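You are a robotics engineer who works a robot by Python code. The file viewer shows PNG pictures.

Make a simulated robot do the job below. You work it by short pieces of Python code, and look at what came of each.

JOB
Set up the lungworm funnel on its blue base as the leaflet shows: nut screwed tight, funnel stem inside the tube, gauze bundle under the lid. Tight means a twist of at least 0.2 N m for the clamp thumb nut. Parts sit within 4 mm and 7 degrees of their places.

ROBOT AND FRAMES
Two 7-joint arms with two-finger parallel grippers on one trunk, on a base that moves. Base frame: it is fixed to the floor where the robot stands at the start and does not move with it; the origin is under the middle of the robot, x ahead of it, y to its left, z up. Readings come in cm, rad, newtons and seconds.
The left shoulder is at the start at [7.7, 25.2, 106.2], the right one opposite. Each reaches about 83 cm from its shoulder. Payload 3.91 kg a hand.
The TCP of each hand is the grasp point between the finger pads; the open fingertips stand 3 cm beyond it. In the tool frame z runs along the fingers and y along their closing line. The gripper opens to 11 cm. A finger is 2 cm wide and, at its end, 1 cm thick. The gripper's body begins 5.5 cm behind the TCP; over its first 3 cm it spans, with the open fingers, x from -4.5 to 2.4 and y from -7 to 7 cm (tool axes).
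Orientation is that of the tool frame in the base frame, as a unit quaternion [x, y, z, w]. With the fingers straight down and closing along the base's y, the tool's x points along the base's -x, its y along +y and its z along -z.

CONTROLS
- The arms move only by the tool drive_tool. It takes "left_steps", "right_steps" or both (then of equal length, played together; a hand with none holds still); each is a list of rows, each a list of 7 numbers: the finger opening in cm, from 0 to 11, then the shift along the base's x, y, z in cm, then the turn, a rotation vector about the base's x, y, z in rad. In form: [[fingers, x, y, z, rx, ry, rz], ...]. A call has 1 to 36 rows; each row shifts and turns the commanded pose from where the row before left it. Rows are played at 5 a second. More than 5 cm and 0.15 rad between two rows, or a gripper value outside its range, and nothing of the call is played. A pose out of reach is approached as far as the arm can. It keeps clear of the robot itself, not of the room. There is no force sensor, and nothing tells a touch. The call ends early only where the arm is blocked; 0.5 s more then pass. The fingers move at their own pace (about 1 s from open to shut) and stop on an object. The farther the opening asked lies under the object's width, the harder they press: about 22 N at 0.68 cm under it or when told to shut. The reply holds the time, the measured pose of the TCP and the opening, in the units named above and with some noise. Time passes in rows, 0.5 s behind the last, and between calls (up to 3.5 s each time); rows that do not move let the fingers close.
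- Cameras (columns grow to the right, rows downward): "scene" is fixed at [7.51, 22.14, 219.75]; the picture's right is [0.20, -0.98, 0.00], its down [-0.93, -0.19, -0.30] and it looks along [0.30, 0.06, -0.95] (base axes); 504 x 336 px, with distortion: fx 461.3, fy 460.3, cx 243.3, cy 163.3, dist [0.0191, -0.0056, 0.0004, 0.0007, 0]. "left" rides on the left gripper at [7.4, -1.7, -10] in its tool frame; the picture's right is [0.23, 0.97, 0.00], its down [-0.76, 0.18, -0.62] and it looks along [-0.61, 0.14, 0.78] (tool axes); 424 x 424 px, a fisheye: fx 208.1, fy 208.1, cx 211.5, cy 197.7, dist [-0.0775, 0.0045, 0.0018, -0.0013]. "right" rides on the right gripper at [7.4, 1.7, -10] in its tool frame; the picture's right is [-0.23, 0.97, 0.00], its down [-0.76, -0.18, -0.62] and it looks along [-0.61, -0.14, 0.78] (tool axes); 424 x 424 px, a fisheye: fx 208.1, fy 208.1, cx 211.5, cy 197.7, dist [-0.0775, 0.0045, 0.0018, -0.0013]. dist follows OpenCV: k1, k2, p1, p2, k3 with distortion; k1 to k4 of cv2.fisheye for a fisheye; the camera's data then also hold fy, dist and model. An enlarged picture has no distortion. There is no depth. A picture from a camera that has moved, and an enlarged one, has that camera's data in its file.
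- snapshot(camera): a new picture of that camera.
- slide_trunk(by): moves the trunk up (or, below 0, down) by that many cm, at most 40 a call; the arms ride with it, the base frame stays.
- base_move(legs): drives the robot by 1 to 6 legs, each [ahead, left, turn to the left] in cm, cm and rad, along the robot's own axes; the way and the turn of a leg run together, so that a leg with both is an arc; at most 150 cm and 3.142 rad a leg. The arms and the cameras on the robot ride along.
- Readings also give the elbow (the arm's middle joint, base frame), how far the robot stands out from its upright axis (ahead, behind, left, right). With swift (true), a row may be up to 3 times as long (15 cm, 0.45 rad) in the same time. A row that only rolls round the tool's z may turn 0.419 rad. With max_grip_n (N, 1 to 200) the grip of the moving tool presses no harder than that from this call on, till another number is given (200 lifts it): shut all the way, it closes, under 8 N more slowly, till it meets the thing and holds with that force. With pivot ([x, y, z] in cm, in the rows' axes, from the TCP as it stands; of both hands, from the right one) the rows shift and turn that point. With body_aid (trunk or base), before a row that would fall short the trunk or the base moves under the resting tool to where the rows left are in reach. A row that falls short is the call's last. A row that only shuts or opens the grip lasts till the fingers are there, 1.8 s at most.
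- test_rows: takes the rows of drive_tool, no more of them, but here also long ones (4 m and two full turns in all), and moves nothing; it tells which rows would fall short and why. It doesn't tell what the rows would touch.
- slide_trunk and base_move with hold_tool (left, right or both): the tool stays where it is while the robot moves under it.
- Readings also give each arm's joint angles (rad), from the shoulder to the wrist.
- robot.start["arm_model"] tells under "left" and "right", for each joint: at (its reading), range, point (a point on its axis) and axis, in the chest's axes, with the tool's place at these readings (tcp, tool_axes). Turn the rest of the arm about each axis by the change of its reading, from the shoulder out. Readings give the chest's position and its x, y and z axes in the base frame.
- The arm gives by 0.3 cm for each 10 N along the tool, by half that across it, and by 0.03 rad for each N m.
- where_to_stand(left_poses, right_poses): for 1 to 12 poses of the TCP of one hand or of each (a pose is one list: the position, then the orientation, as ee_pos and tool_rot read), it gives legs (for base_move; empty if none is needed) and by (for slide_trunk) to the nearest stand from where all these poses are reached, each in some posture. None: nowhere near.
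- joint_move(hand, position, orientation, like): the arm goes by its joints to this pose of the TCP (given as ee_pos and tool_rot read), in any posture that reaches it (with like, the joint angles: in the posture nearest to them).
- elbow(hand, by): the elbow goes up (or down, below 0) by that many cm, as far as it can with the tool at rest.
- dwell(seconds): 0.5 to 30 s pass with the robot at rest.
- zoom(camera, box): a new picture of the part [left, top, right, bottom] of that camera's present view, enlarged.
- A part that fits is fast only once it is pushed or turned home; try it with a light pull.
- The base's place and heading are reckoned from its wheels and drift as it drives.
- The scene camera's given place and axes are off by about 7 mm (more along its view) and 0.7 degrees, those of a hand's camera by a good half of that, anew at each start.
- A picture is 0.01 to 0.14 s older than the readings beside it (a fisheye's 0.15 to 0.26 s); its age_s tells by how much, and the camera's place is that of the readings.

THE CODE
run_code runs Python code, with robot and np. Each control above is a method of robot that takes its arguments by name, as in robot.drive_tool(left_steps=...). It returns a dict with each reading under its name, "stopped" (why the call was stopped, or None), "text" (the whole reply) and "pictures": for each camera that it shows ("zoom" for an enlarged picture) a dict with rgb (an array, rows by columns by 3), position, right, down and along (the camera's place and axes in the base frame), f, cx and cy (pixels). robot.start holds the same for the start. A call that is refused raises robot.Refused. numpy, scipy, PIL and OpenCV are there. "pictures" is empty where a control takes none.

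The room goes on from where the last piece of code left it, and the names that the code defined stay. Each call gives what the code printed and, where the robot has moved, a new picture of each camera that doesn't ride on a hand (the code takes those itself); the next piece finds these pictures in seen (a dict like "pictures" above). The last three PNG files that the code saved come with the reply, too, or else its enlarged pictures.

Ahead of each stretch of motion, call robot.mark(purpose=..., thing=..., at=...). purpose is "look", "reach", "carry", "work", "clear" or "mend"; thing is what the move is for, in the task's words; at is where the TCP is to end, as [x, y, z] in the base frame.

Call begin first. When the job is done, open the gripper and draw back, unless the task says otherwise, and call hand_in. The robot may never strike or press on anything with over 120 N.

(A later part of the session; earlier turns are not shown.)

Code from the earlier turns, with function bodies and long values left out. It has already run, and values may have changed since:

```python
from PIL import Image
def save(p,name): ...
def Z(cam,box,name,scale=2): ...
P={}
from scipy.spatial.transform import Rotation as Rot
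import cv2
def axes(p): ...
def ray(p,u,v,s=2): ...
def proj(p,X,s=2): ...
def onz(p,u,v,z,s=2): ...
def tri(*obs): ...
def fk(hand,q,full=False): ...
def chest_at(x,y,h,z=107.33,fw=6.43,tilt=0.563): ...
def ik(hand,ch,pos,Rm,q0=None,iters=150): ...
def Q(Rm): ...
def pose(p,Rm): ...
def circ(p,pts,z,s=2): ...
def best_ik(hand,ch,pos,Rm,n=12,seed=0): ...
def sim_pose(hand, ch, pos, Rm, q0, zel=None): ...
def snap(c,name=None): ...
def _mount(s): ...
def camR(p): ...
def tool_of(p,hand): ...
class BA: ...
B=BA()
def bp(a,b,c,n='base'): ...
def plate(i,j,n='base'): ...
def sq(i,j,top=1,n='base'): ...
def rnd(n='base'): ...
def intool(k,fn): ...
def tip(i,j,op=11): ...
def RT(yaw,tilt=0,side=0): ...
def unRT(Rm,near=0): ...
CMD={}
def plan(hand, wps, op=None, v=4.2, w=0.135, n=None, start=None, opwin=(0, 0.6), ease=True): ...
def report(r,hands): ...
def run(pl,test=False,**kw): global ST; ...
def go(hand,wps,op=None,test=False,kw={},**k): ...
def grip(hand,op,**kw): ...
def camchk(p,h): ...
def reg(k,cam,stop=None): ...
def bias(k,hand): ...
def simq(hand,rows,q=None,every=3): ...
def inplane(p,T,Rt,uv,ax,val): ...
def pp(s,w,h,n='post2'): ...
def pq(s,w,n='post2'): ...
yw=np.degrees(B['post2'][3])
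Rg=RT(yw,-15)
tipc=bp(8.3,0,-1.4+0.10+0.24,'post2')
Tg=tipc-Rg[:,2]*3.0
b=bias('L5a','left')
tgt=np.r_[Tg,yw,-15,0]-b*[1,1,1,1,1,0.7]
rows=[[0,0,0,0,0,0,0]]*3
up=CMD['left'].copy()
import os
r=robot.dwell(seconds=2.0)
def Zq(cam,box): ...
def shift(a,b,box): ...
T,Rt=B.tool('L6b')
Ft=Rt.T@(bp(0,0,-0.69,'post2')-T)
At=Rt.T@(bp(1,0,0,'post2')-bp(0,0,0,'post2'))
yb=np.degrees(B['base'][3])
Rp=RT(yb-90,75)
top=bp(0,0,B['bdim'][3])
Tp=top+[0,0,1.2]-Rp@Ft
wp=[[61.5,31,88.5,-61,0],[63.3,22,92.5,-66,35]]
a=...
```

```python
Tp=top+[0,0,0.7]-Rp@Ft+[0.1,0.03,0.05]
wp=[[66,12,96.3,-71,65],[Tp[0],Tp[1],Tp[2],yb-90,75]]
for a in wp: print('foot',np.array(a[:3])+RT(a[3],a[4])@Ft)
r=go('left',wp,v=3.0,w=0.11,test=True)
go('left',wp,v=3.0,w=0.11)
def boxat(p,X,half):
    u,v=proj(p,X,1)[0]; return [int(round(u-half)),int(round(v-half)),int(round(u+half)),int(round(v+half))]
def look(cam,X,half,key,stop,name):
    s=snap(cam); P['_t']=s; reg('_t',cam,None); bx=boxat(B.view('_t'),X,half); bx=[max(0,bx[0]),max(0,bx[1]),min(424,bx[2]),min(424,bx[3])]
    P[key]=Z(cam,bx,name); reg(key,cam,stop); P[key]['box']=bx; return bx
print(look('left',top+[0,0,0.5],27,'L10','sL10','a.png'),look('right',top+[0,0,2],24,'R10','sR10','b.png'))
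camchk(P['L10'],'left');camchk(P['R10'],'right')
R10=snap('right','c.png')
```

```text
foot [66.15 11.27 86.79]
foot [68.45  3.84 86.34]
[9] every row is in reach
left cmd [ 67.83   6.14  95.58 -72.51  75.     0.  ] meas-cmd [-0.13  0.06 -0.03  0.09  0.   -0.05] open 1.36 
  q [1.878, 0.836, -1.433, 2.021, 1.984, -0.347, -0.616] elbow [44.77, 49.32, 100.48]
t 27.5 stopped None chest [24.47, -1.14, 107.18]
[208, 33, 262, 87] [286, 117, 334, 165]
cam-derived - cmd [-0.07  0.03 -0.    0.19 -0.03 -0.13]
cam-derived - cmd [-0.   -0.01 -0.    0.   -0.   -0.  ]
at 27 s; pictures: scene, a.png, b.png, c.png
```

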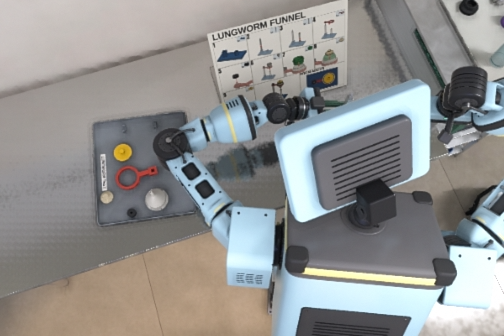

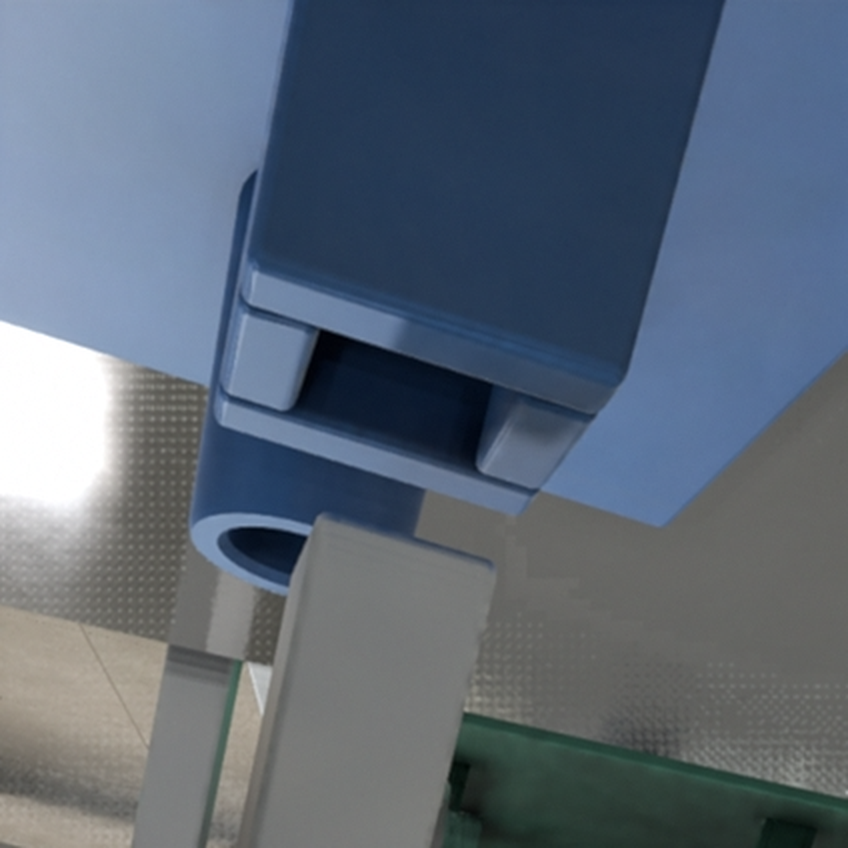

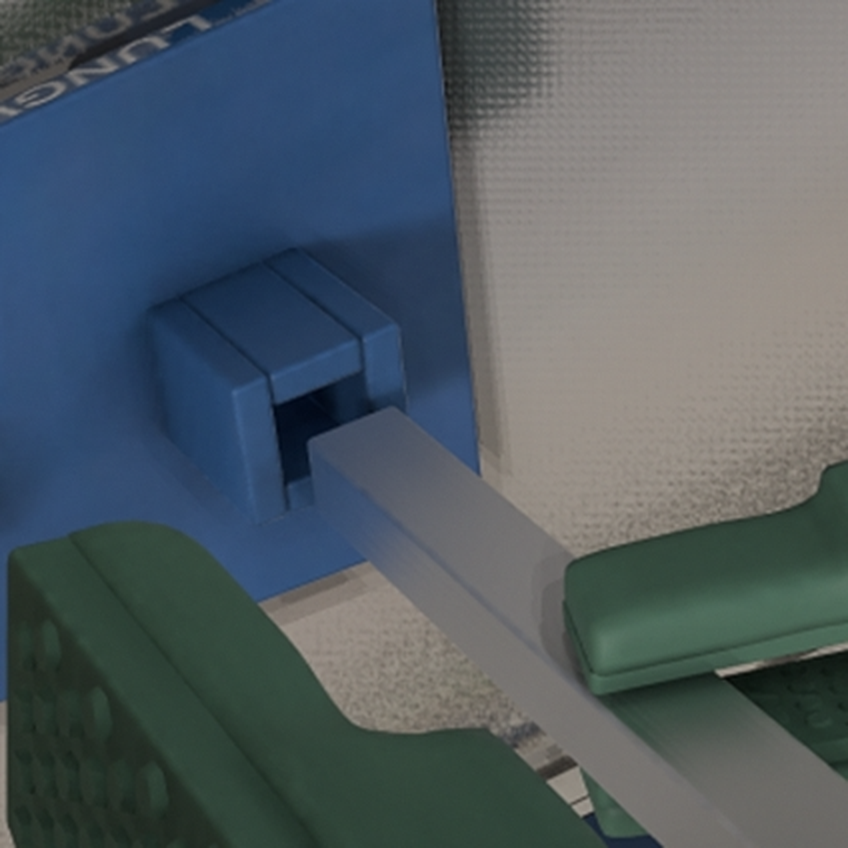

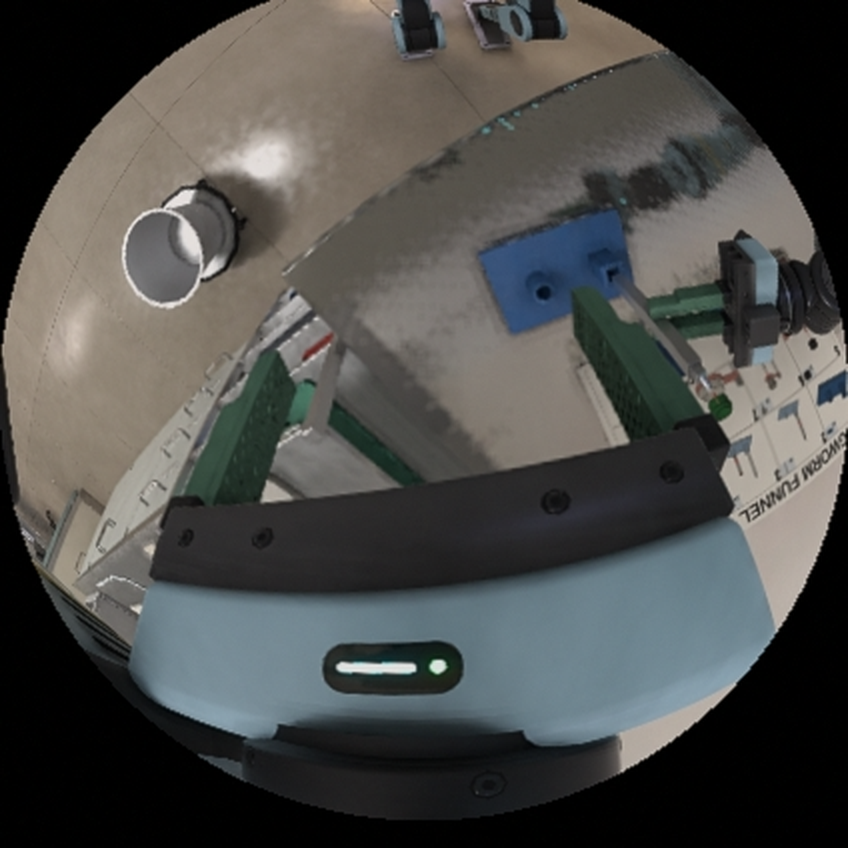

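```python
from PIL import ImageDraw
def body(n):
    def f(a,b,c):
        v=B[n]; return v[:3]+cv2.Rodrigues(np.array([v[3],v[4],0.]))[0]@np.array([a*np.cos(v[5])-b*np.sin(v[5]),a*np.sin(v[5])+b*np.cos(v[5]),c])
    return f
def overlay(k,segs,name,crop=None,sc=2):
    p=B.view(k); im=Image.fromarray(P[k]['rgb'].astype(np.uint8)); im=im.resize((im.width*sc,im.height*sc),Image.LANCZOS); d=ImageDraw.Draw(im)
    for pts,col in segs:
        uv=proj(p,pts,sc); d.line([tuple(a) for a in uv],fill=col,width=1)
    if crop: im=im.crop([c*sc//2 for c in crop])
    im.save(name)
def sqloop(f,h,z): return [f(-h,-h,z),f(h,-h,z),f(h,h,z),f(-h,h,z),f(-h,-h,z)]
def cloop(f,r,z,c=(0,0)): return [f(c[0]+r*np.cos(t),c[1]+r*np.sin(t),z) for t in np.linspace(0,2*np.pi,73)]
T,Rt=B.tool('L10'); B.add('pA',list(T+Rt@Ft)+[0,0,B['base'][3]],[1,1,1,.02,.02,.005]); pA=body('pA'); hw=0.68
for (i,j),uv in {(-1,1):(250,262),(1,1):(627,376),(-1,-1):(214,422),(1,-1):(519,516)}.items(): B.pt('L10',sq(i,j),uv,3,tag=f'sq{i}{j}')
B.pt('L10',plate(1,-1),(662,527),2,tag='pl')
for (i,j),uv in {(-1,-1):(235,391),(-1,1):(401,323),(1,-1):(255,524)}.items(): B.pt('R10',sq(i,j),uv,2,tag=f'sq{i}{j}')
B.pt('R10',sq(-1,1,0),(298,247),2.5,tag='sqb');B.pt('R10',sq(-1,-1,0),(147,313),2.5,tag='sqb')
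def cor(f,i,j,z,h=hw): return lambda:f(i*h,j*h,z)
def edg(f,i,j,h=hw): return lambda:(f(i*h,j*h,0),f(i*h,j*h,8))
B.pt('L10',cor(pA,-1,1,0),(318,513),3,tag='f');B.pt('L10',cor(pA,1,1,0),(497,565),3,tag='f')
B.li('L10',edg(pA,1,1),[(470,680),(437,840)],2,tag='e');B.li('L10',edg(pA,-1,-1),[(268,700),(240,840)],2,tag='e')
B.pt('R10',cor(pA,-1,1,0),(394,405),2,tag='f');B.pt('R10',cor(pA,-1,-1,0),(308,440),2,tag='f')
B.li('R10',edg(pA,-1,1),[(560,545),(830,766)],2,tag='e');B.li('R10',edg(pA,1,-1),[(450,650),(600,798)],2,tag='e')
B.solve(); B.show('left','right','sL10','sR10','base','bdim','pA')
def rel(X):
    d=np.array(X)-bp(0,0,0); h=B['base'][3]; return np.array([d[0]*np.cos(h)+d[1]*np.sin(h),-d[0]*np.sin(h)+d[1]*np.cos(h),d[2]])
np.set_printoptions(precision=3)
print(B.sd(lambda:rel(pA(0,0,0))),B.sd(lambda:rel(pA(0,0,10))))
hs=B['bdim'][3]
segs=[(sqloop(bp,B['bdim'][5],hs),'yellow'),(sqloop(bp,0.75,hs),'yellow'),(sqloop(pA,hw,0),'red')]+[([pA(i*hw,j*hw,0),pA(i*hw,j*hw,9)],'red') for i in(-1,1) for j in (-1,1)]
overlay('L10',segs,'a.png',(150,220,700,848),4);overlay('R10',segs,'b.png',(120,220,848,848),3)
```

```text
rms 0.72 275
left [ 0.1061 -0.0982 -0.5231  0.0043  0.0018  0.0069] +- [0.034 0.05  0.05  0.002 0.001 0.001]
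right [-0.0861 -0.1184 -0.1855  0.0007 -0.0015  0.005 ] +- [0.052 0.064 0.089 0.002 0.002 0.002]
sL10 [ 0.0398 -0.0465  0.0449  0.0001 -0.0005 -0.0008] +- [0.035 0.043 0.04  0.001 0.001 0.001]
sR10 [ 0.0189 -0.0166 -0.0199 -0.001  -0.0001 -0.0001] +- [0.042 0.043 0.047 0.001 0.001 0.001]
base [68.3289  3.8346 81.3795  0.3056] +- [0.039 0.045 0.061 0.001]
bdim [  5.4246   3.9854 -12.8816   4.1866   2.9544   1.2832  -7.9964] +- [0.014 0.018 0.03  0.024 0.033 0.006 0.026]
pA [68.5021  3.9143 86.5561 -0.0045  0.0093  0.3032] +- [0.041 0.048 0.053 0.007 0.006 0.005]
(array([0.189, 0.024, 5.177]), array([0.014, 0.023, 0.03 ])) (array([ 0.291,  0.039, 15.176]), array([0.071, 0.053, 0.03 ]))
at 27 s; pictures: a.png, b.png
```

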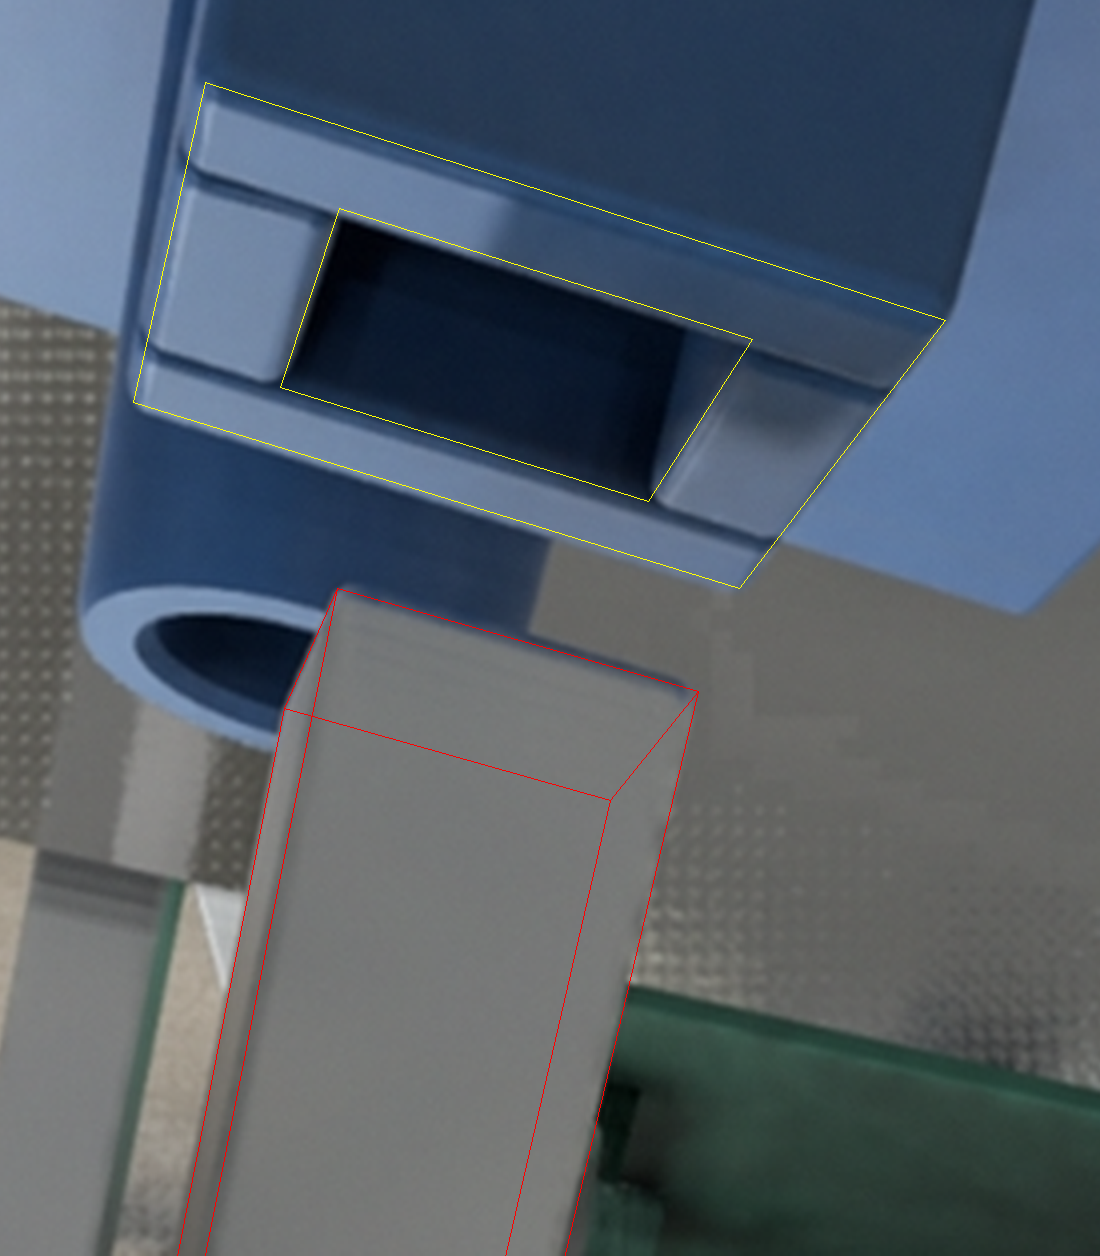

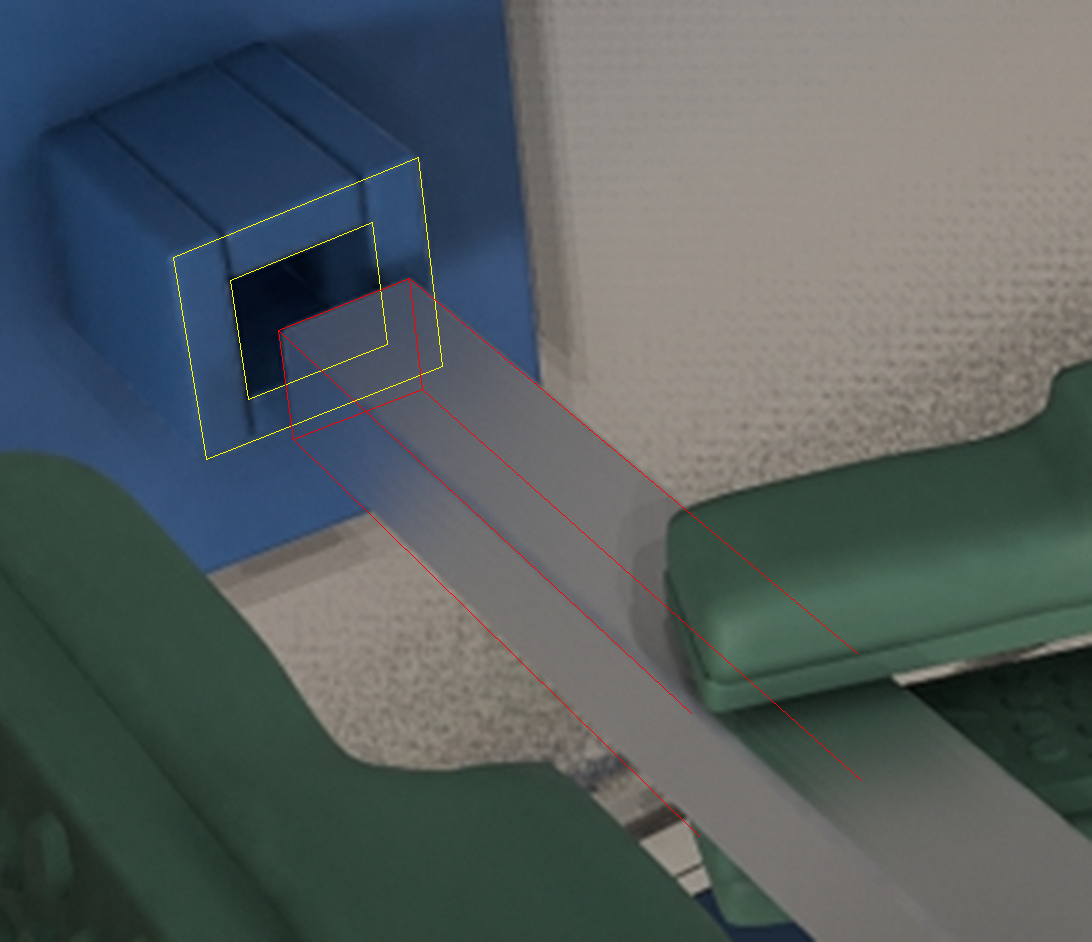

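```python
def E(n='base'):
    h=B[n][3]; return np.array([np.cos(h),np.sin(h),0]),np.array([-np.sin(h),np.cos(h),0]),np.array([0,0,1.])
def nudged(hand,dpos,drot=(0,0,0),about=None,frm=None):
    c=CMD[hand] if frm is None else frm; Rr=Rot.from_rotvec(drot).as_matrix(); T=c[:3]
    about=T if about is None else np.array(about)
    return np.r_[about+Rr@(T-about)+dpos,unRT(Rr@RT(*c[3:]),c[3])]
e1,e2,ez=E()
t=nudged('left',-0.19*e1-0.02*e2-0.78*ez,-0.007*e2,pA(0,0,0)); print(t-CMD['left'])
go('left',[t],n=2)
P['L11']=Z('left',P['L10']['box'],'a.png'); P['R11']=Z('right',P['R10']['box'],'b.png'); reg('L11','left','sL11'); reg('R11','right','sR11'); camchk(P['L11'],'left')
```

```text
[-0.235 -0.095 -0.78  -1.496 -0.005  1.549]
left cmd [ 67.592   6.049  94.796 -74.01   74.995   1.549] meas-cmd [-0.082  0.021 -0.116 -0.438  0.025  0.352] open 1.36 
  q [1.862, 0.838, -1.438, 2.026, 1.967, -0.335, -0.625] elbow [44.7, 49.15, 99.86]
t 28.3 stopped None chest [24.48, -1.14, 107.18]
cam-derived - cmd [ 0.141 -0.009  0.042 -0.521 -0.039  0.503]
at 28 s; pictures: scene, a.png, b.png
```

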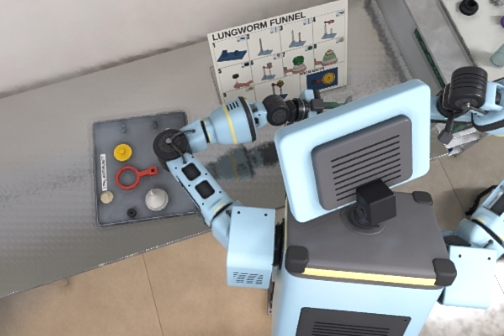

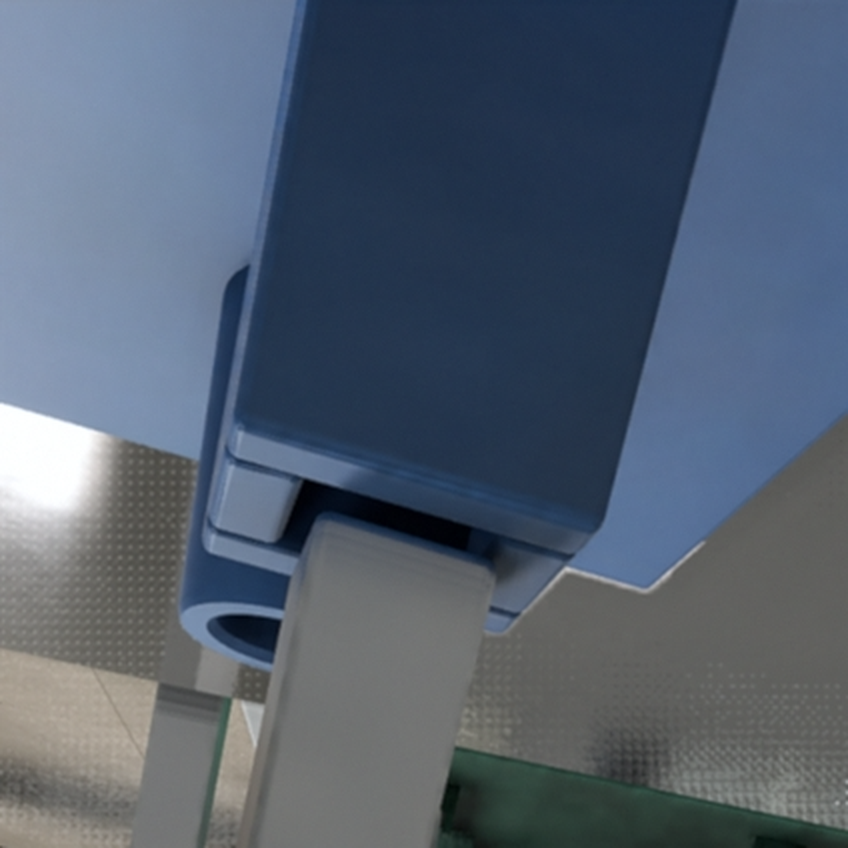

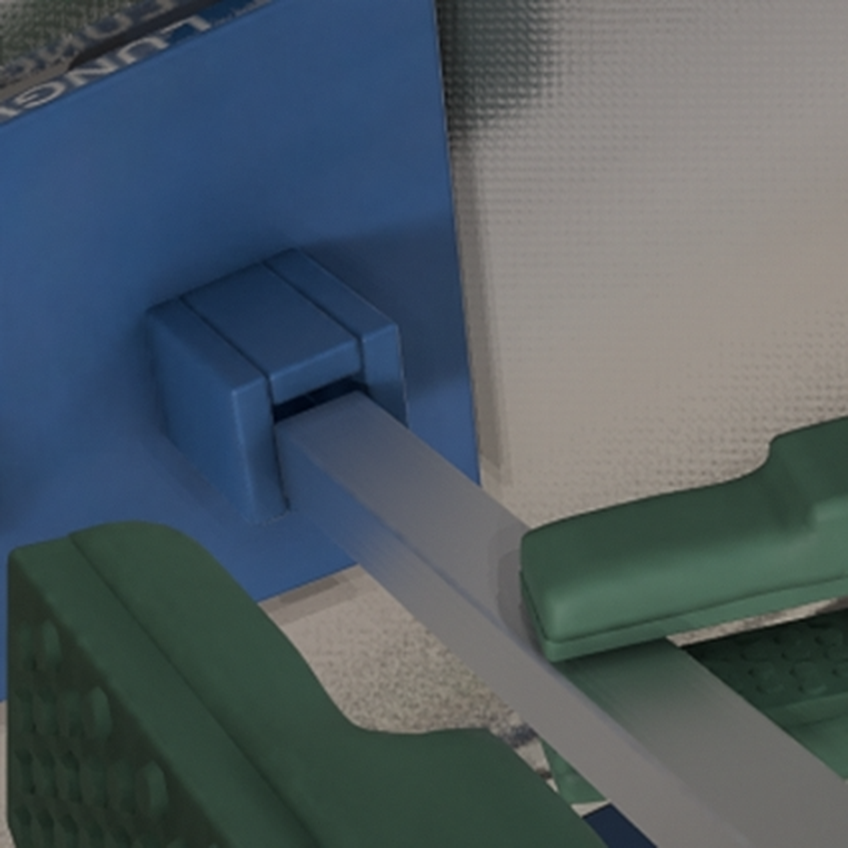

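```python
def moved(f,k0,k1):
    def g(a,b,c):
        T0,R0_=B.tool(k0); T1,R1_=B.tool(k1); return T1+R1_@(R0_.T@(f(a,b,c)-T0))
    return g
B.par['sL11'][2][:]=[.08]*3+[.002]*3
pB=moved(pA,'L10','L11')
for (i,j),uv in {(-1,1):(234,423),(1,1):(602,527),(-1,-1):(203,549),(1,-1):(503,635)}.items(): B.pt('L11',sq(i,j),uv,3,tag=f'sq{i}{j}')
B.pt('L11',plate(1,-1),(648,590),3,tag='pl')
for (i,j),uv in {(-1,-1):(234,391),(-1,1):(399,323),(1,-1):(254,524)}.items(): B.pt('R11',sq(i,j),uv,2,tag=f'sq{i}{j}')
B.pt('R11',sq(-1,1,0),(297,247),2.5,tag='sqb');B.pt('R11',sq(-1,-1,0),(146,313),2.5,tag='sqb')
B.pt('R11',cor(pB,-1,1,0),(360,389),2,tag='f');B.pt('R11',cor(pB,-1,-1,0),(276,423),2,tag='f')
B.li('R11',edg(pB,-1,1),[(520,522),(830,775)],2,tag='e');B.li('R11',edg(pB,1,-1),[(450,653),(590,792)],2,tag='e')
B.solve(); B.show('sL10','sL11','pA')
print(B.sd(lambda:rel(pB(0,0,0))),B.sd(lambda:rel(pB(0,0,10))))
def postsegs(f): return [(sqloop(bp,B['bdim'][5],B['bdim'][3]),'yellow'),(sqloop(bp,0.74,B['bdim'][3]),'yellow'),(sqloop(f,hw,0),'red')]+[([f(i*hw,j*hw,0),f(i*hw,j*hw,12)],'red') for i in(-1,1) for j in (-1,1)]
overlay('L11',postsegs(pB),'a.png',(150,350,700,848),4);overlay('R11',postsegs(pB),'b.png',(120,220,848,848),3)
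```

```text
rms 0.72 303
sL10 [ 0.0398 -0.0277  0.0608  0.0001 -0.0005 -0.0008] +- [0.033 0.039 0.036 0.001 0.001 0.001]
sL11 [-0.0454 -0.0745 -0.0609 -0.0003 -0.0001 -0.    ] +- [0.035 0.042 0.037 0.002 0.002 0.002]
pA [68.5117  3.9234 86.5689 -0.0025  0.0072  0.3031] +- [0.038 0.046 0.05  0.007 0.006 0.005]
(array([ 0.122, -0.12 ,  4.314]), array([0.014, 0.021, 0.027])) (array([ 0.105, -0.116, 14.314]), array([0.07 , 0.05 , 0.027]))
at 28 s; pictures: a.png, b.png
```

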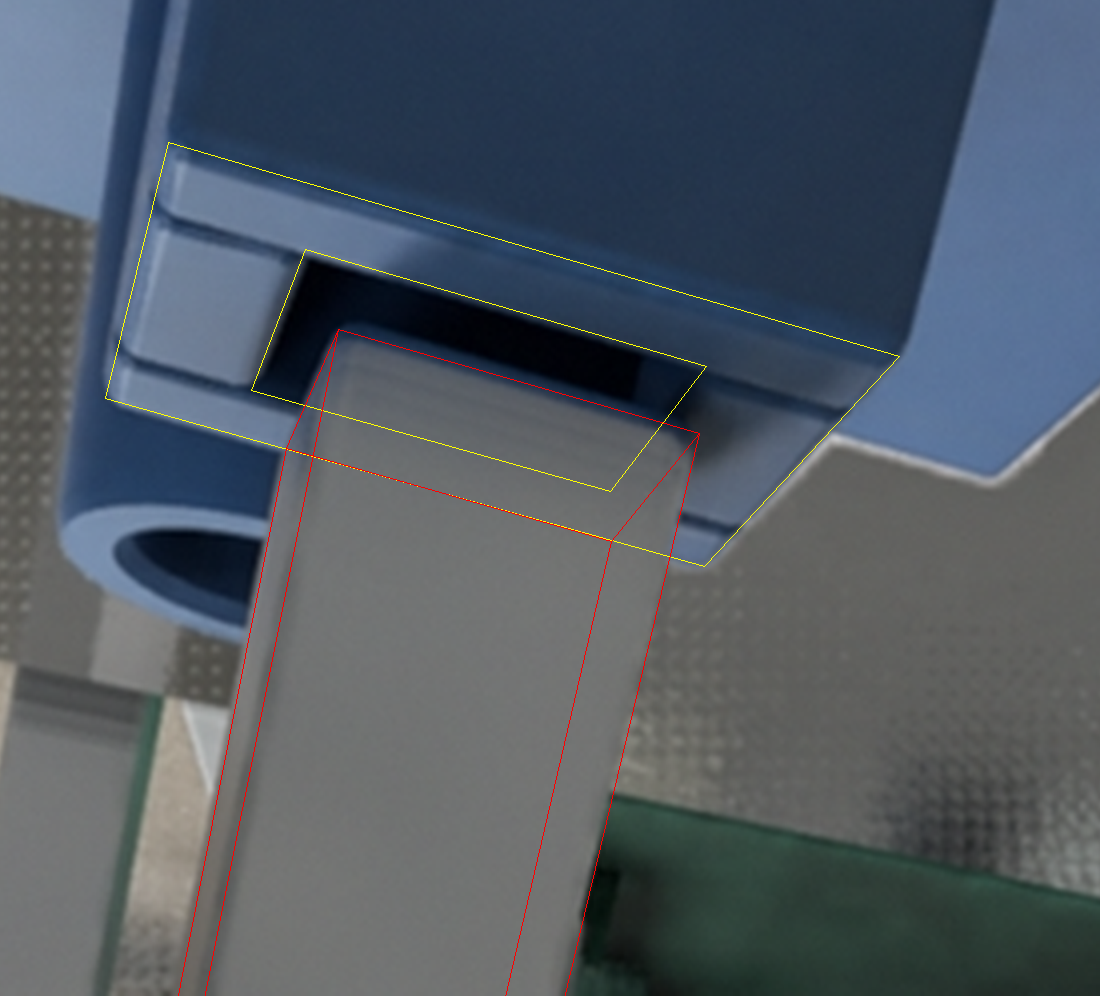

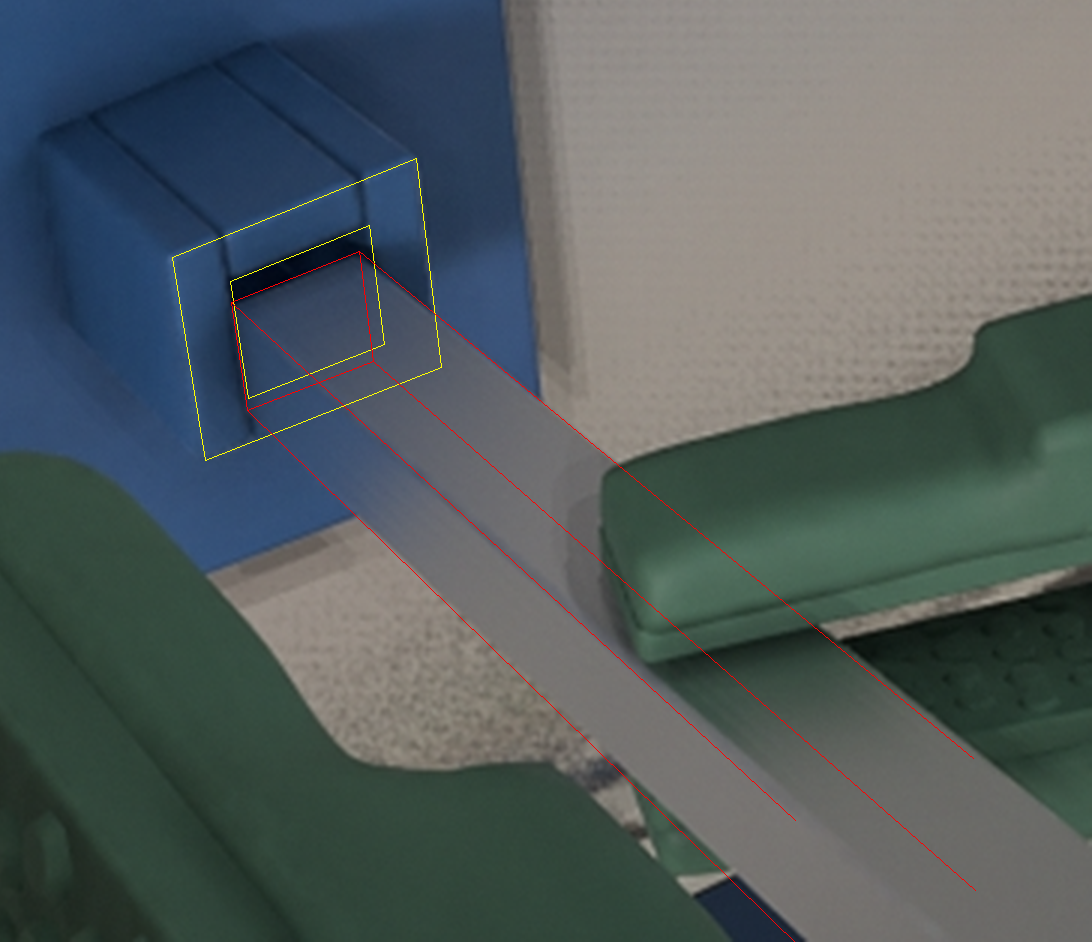

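```python
t=nudged('left',-0.13*e1+0.12*e2+0.0*ez)
go('left',[t],n=1)
P['L12']=Z('left',P['L10']['box'],'a.png'); P['R12']=Z('right',P['R10']['box'],'b.png'); reg('L12','left','sL12'); reg('R12','right','sR12'); camchk(P['L12'],'left')
print('L socket',shift(P['L11'],P['L12'],(190,380,310,570)),shift(P['L11'],P['L12'],(520,470,640,600)))
print('R socket',shift(P['R11'],P['R12'],(130,230,330,380)),'R finger',shift(P['R11'],P['R12'],(500,480,700,680)))
```

```text
left cmd [ 67.432   6.124  94.796 -74.01   74.995   1.549] meas-cmd [-0.092 -0.004 -0.006 -0.438  0.025  0.352] open 1.36 
  q [1.859, 0.841, -1.44, 2.032, 1.965, -0.333, -0.625] elbow [44.7, 49.13, 99.94]
t 28.7 stopped None chest [24.47, -1.13, 107.18]
cam-derived - cmd [-0.004  0.094 -0.25  -0.732 -0.113  0.775]
L socket (array([14.035,  6.579], dtype=float32), 0.949) (array([15.129,  5.907], dtype=float32), 0.974)
R socket (array([ 0.186, -0.665], dtype=float32), 0.954) R finger (array([  0.227, -12.122], dtype=float32), 0.996)
at 29 s; pictures: scene, a.png, b.png
```

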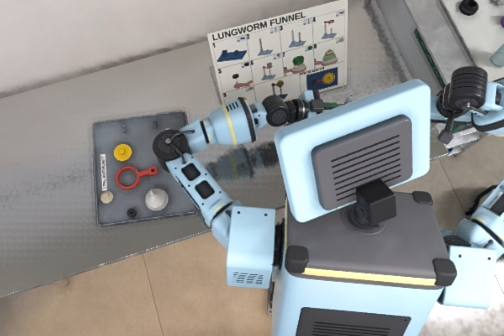

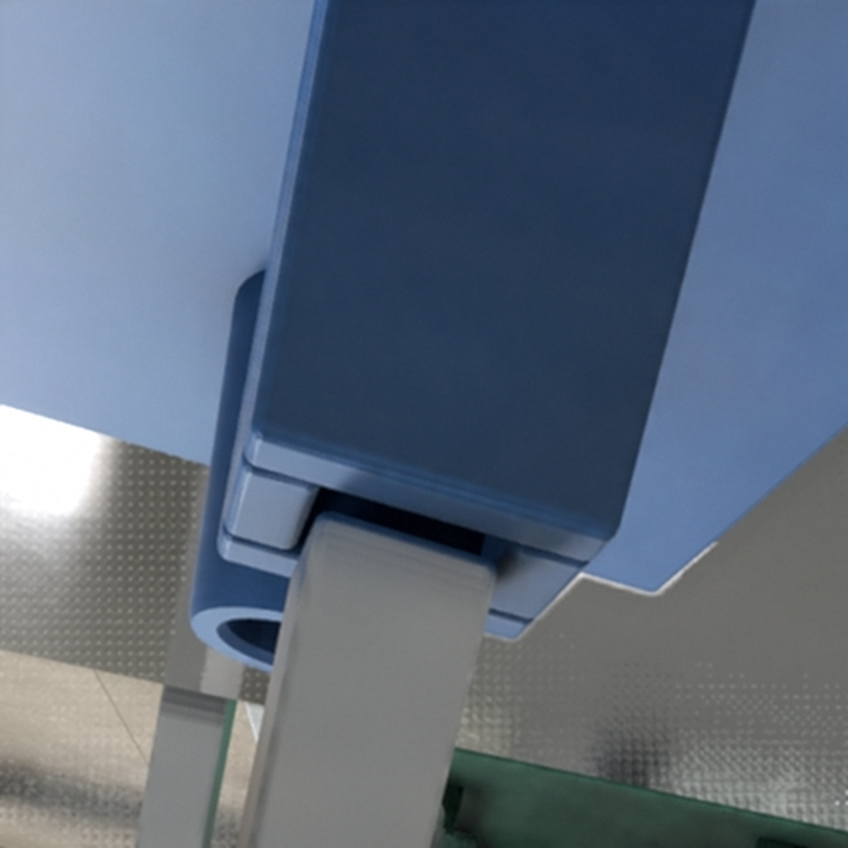

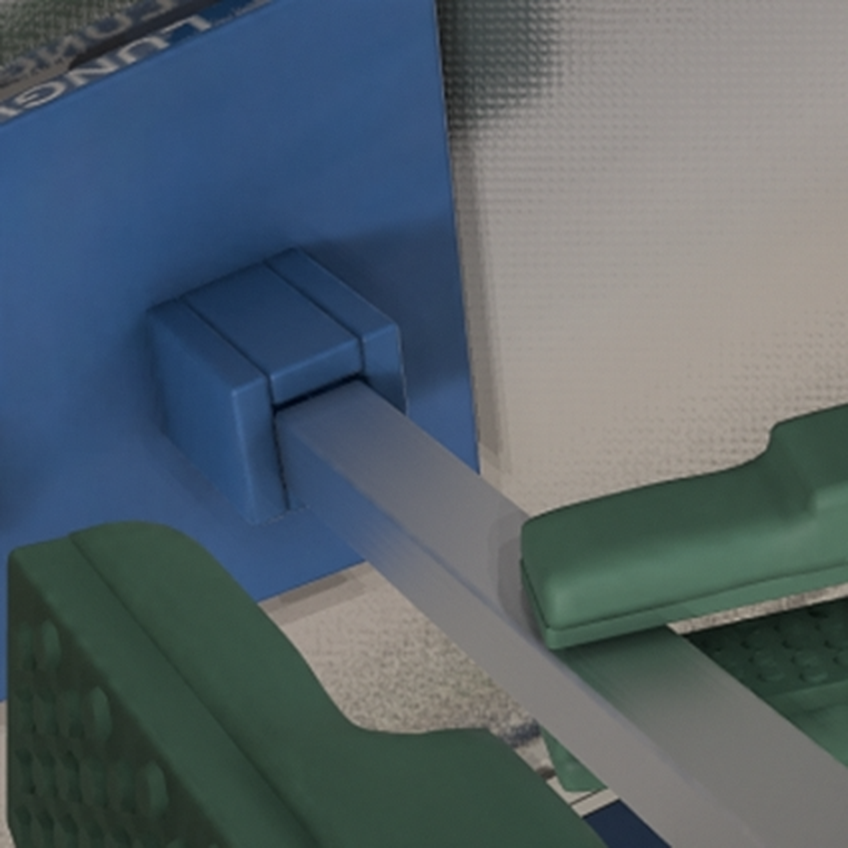

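```python
for n in list(B.par):
    if n[:2] in('sL','sR'): B.par[n][2][:]=[.08]*3+[.0018]*3
def copyobs(k0,k1,sel,d,sub=None):
    for o in [o for o in B.obs if o[0]==k0 and sel(o)]: B.obs.append((k1,o[1],o[2],o[3]+d,o[4],o[5]))
pC=moved(pA,'L10','L12')
copyobs('L11','L12',lambda o:o[5][:2]=='sq',np.array([14.6,6.2]))
copyobs('R11','R12',lambda o:o[5][:2]=='sq',np.array([0.2,-0.6]))
B.pt('R12',cor(pC,-1,1,0),(360.2,377.3),2,tag='f');B.pt('R12',cor(pC,-1,-1,0),(276.2,411.3),2,tag='f')
B.li('R12',edg(pC,-1,1),[(520.2,510),(830.2,763)],2,tag='e');B.li('R12',edg(pC,1,-1),[(450.2,641),(590.2,780)],2,tag='e')
B.solve(); B.show('left','sL10','sL11','sL12')
for f in (pA,pB,pC): print(B.sd(lambda:rel(f(0,0,0))),rel(f(0,0,10)))
overlay('L12',postsegs(pC),'a.png',(150,350,700,848),4);overlay('R12',postsegs(pC),'b.png',(200,280,480,560),8)
```

```text
big R10 e [-0.6 -5. ]
rms 0.7 329
left [ 0.1095 -0.1405 -0.4814  0.0032  0.0013  0.0067] +- [0.036 0.051 0.057 0.002 0.002 0.001]
sL10 [ 0.0265  0.0449  0.003   0.0007 -0.0006 -0.001 ] +- [0.039 0.045 0.042 0.001 0.002 0.002]
sL11 [-0.0612  0.0023 -0.1195 -0.0001 -0.0002  0.0001] +- [0.039 0.045 0.041 0.002 0.002 0.002]
sL12 [ 0.0987 -0.184   0.1706 -0.0004 -0.0002 -0.0004] +- [0.039 0.045 0.041 0.002 0.002 0.002]
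(array([0.194, 0.018, 5.16 ]), array([0.014, 0.021, 0.028])) [ 0.269  0.006 15.16 ]
(array([ 0.121, -0.121,  4.305]), array([0.014, 0.021, 0.027])) [ 0.104 -0.128 14.305]
(array([-0.008, -0.078,  4.301]), array([0.014, 0.021, 0.027])) [-0.037 -0.094 14.301]
at 29 s; pictures: a.png, b.png
```

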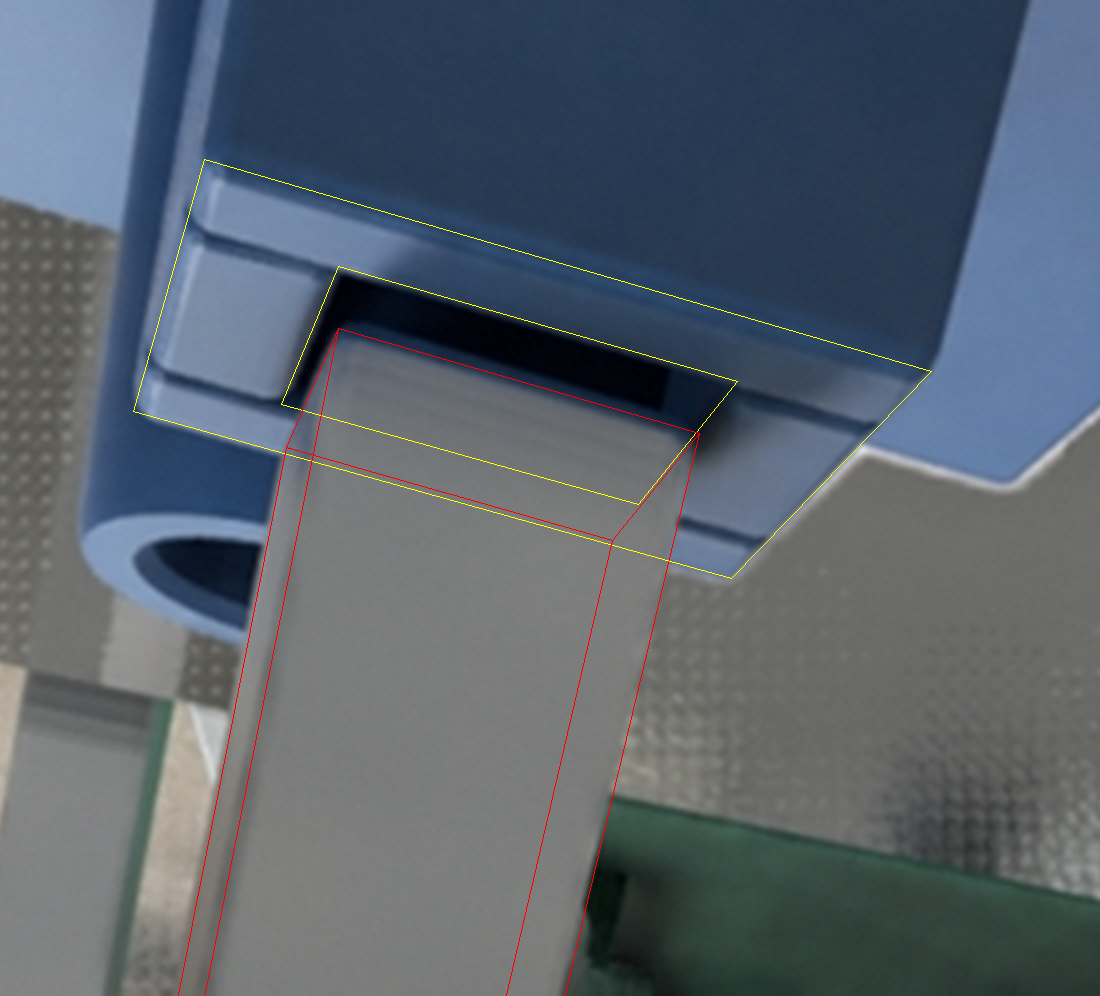

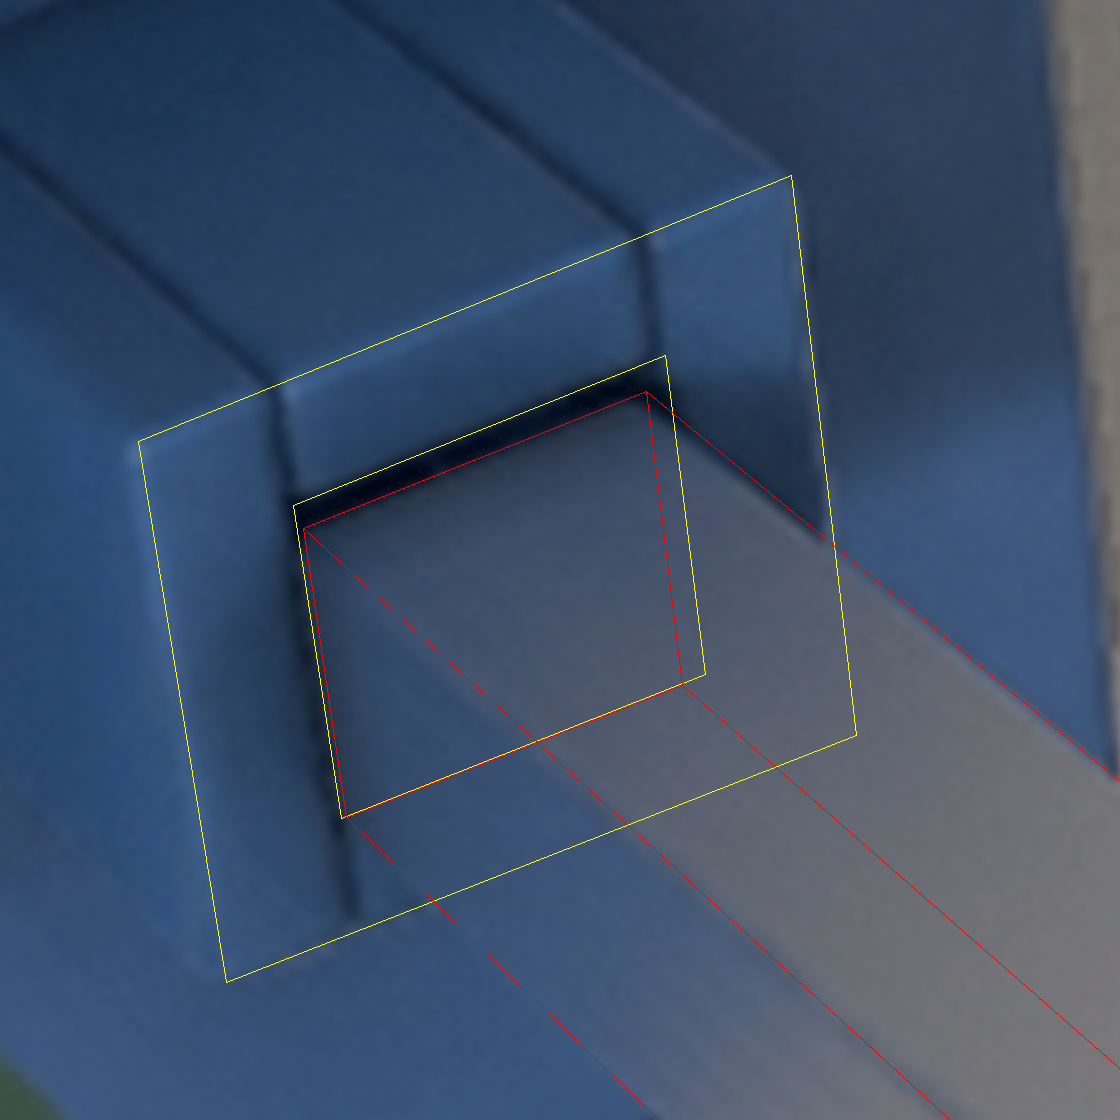

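```python
t1=nudged('left',0.07*e2+0.01*e1); t2=nudged('left',-0.38*ez,frm=t1)
r1=plan('left',[t1],n=1); r2=plan('left',[t2],n=2,start=t1)
run({'left':(r1[0]+r2[0],t2,0)})
P['L13']=Z('left',P['L10']['box'],'a.png'); P['R13']=Z('right',P['R10']['box'],'b.png')
print('L socket',shift(P['L12'],P['L13'],(200,380,310,570)),'L post',shift(P['L12'],P['L13'],(230,720,470,840)))
```

```text
left cmd [ 67.42    6.194  94.416 -74.01   74.995   1.549] meas-cmd [ 0.04  -0.014  0.114 -1.419  0.109  1.513] open 1.36 
  q [1.85, 0.845, -1.436, 2.035, 1.96, -0.328, -0.632] elbow [44.5, 49.49, 99.91]
t 29.5 stopped None chest [24.47, -1.13, 107.18]
L socket (array([16.801, -2.418], dtype=float32), 0.679) L post (array([-0.169,  4.923], dtype=float32), 0.98)
at 29 s; pictures: scene, a.png, b.png
```

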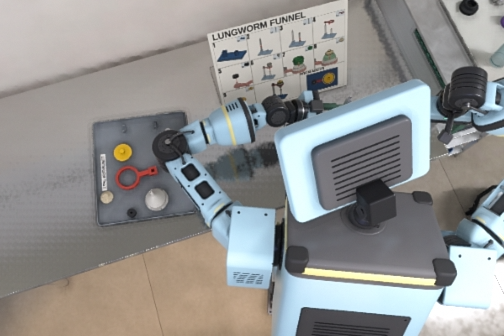

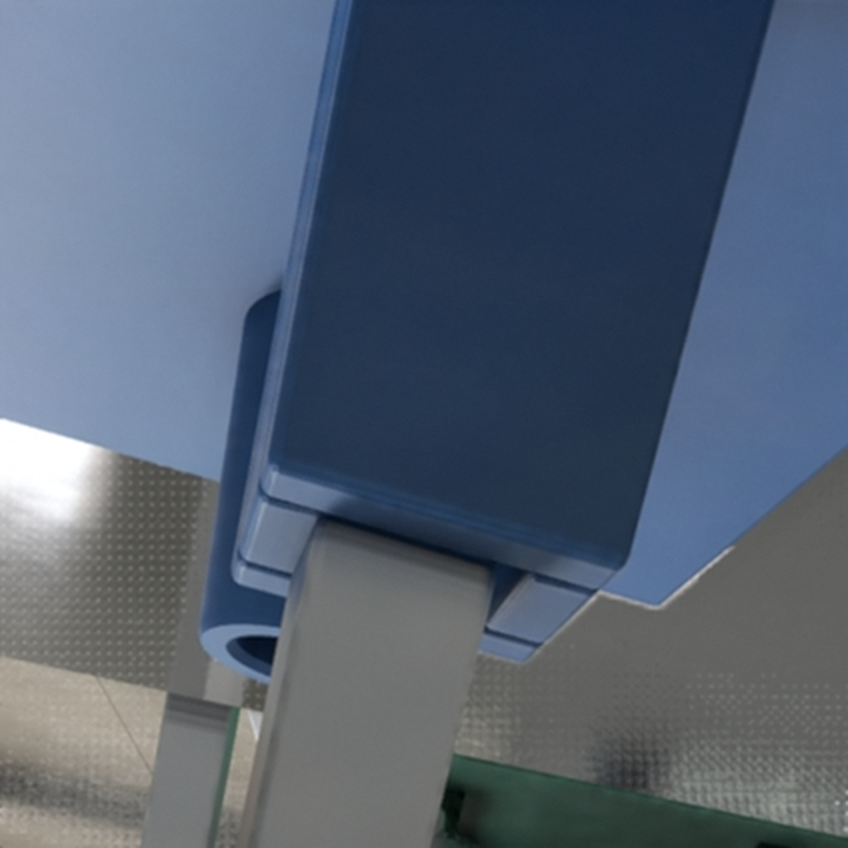

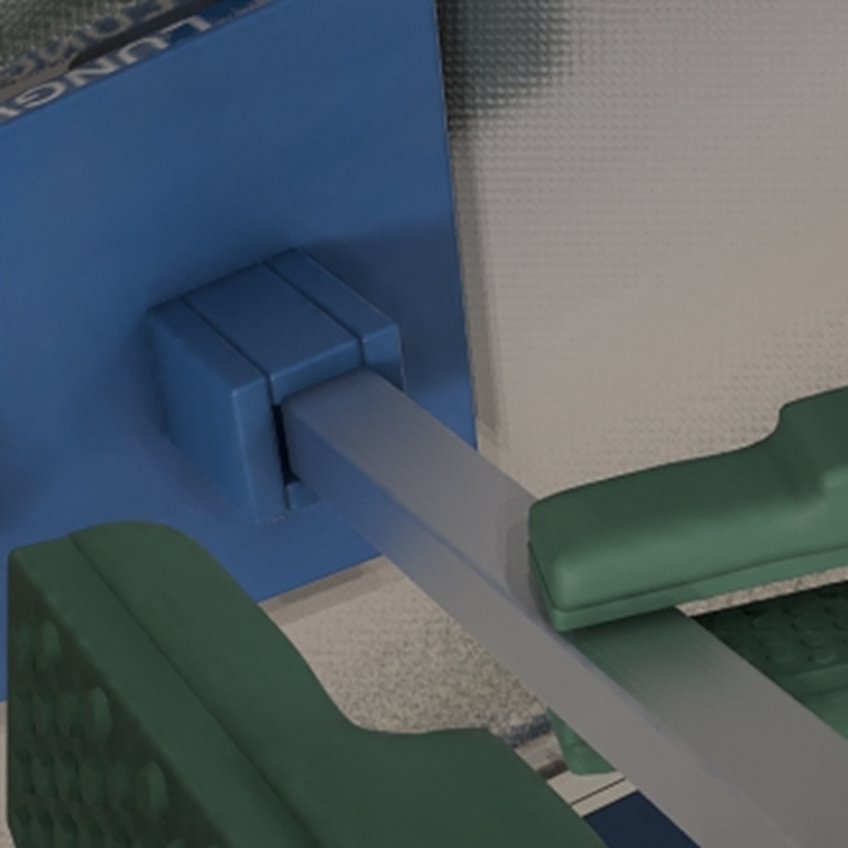

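```python
reg('L13','left','sL13'); reg('R13','right','sR13')
for n in ('sL13','sR13'): B.par[n][2][:]=[.08]*3+[.0018]*3
pD=moved(pA,'L10','L13')
copyobs('R12','R13',lambda o:o[5][:2]=='sq',shift(P['R12'],P['R13'],(130,230,330,380))[0])
for (i,j),uv in {(-1,1):(265,464),(1,1):(627,563),(-1,-1):(233,580),(1,-1):(526,663)}.items(): B.pt('L13',sq(i,j),uv,3,tag=f'sq{i}{j}')
B.pt('L13',plate(1,-1),(660,606),3,tag='pl')
B.pt('R13',cor(pD,-1,1,0),(366,366),2,tag='f');B.pt('R13',cor(pD,-1,-1,0),(283,400),2,tag='f')
B.li('R13',edg(pD,-1,1),[(525,495),(830,745)],2,tag='e');B.li('R13',edg(pD,1,-1),[(450,622),(610,778)],2,tag='e')
B.solve()
qs={'A':[1.878,0.836,-1.433,2.021,1.984,-0.347,-0.616],'B':[1.862,0.838,-1.438,2.026,1.967,-0.335,-0.625],'C':[1.859,0.841,-1.44,2.032,1.965,-0.333,-0.625],'D':[1.85,0.845,-1.436,2.035,1.96,-0.328,-0.632]}
CH=(np.array([24.47,-1.14,107.25]),Rot.from_euler('z',0.1037).as_matrix()@Rot.from_euler('y',0.563).as_matrix())
def fkw(hand,q):
    T,Rt=fk(hand,q); return CH[0]+CH[1]@T,CH[1]@Rt
for (n,q),f in zip(qs.items(),(pA,pB,pC,pD)):
    T,Rt=fkw('left',q); print(n,'seen',rel(f(0,0,0)),'lean',(rel(f(0,0,10))-rel(f(0,0,0)))[:2]/10,'fk',rel(T+Rt@Ft),'fk-seen',rel(T+Rt@Ft)-rel(f(0,0,0)),'fk lean',(rel(T+Rt@At)-rel(T))[:2])
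```

```text
big R10 e [-0.9 -6.4]
rms 0.7 357
A seen [0.193 0.025 5.154] lean [ 0.009 -0.002] fk [ 0.116 -0.069  5.151] fk-seen [-0.077 -0.094 -0.003] fk lean [-0.007  0.004]
B seen [ 0.12  -0.113  4.299] lean [-0.001 -0.002] fk [ 0.017 -0.025  4.401] fk-seen [-0.103  0.088  0.101] fk lean [-0.015  0.004]
C seen [-0.01  -0.07   4.295] lean [-0.002 -0.002] fk [-0.218  0.043  4.244] fk-seen [-0.208  0.113 -0.051] fk lean [-0.014  0.003]
D seen [-0.154  0.047  4.192] lean [-0.003 -0.   ] fk [-0.145  0.127  4.122] fk-seen [ 0.009  0.08  -0.07 ] fk lean [-0.02   0.007]
at 29 s; pictures: none, as the robot has not moved
```

```python
t1=nudged('left',0.07*e1-0.03*e2+0.12*ez); t2=nudged('left',0.10*e1-0.03*e2,frm=t1)
r1=plan('left',[t1],n=1); r2=plan('left',[t2],n=1,start=t1)
run({'left':(r1[0]+r2[0],t2,0)})
P['L14']=Z('left',P['L10']['box'],'a.png'); P['R14']=Z('right',P['R10']['box'],'b.png')
```

```text
left cmd [ 67.6     6.188  94.536 -74.01   74.995   1.549] meas-cmd [-0.04  -0.138 -0.236 -0.848 -0.198  1.008] open 1.36 
  q [1.85, 0.84, -1.438, 2.03, 1.96, -0.333, -0.63] elbow [44.45, 49.45, 99.43]
t 30.1 stopped None chest [24.48, -1.14, 107.17]
at 30 s; pictures: scene, a.png, b.png
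```

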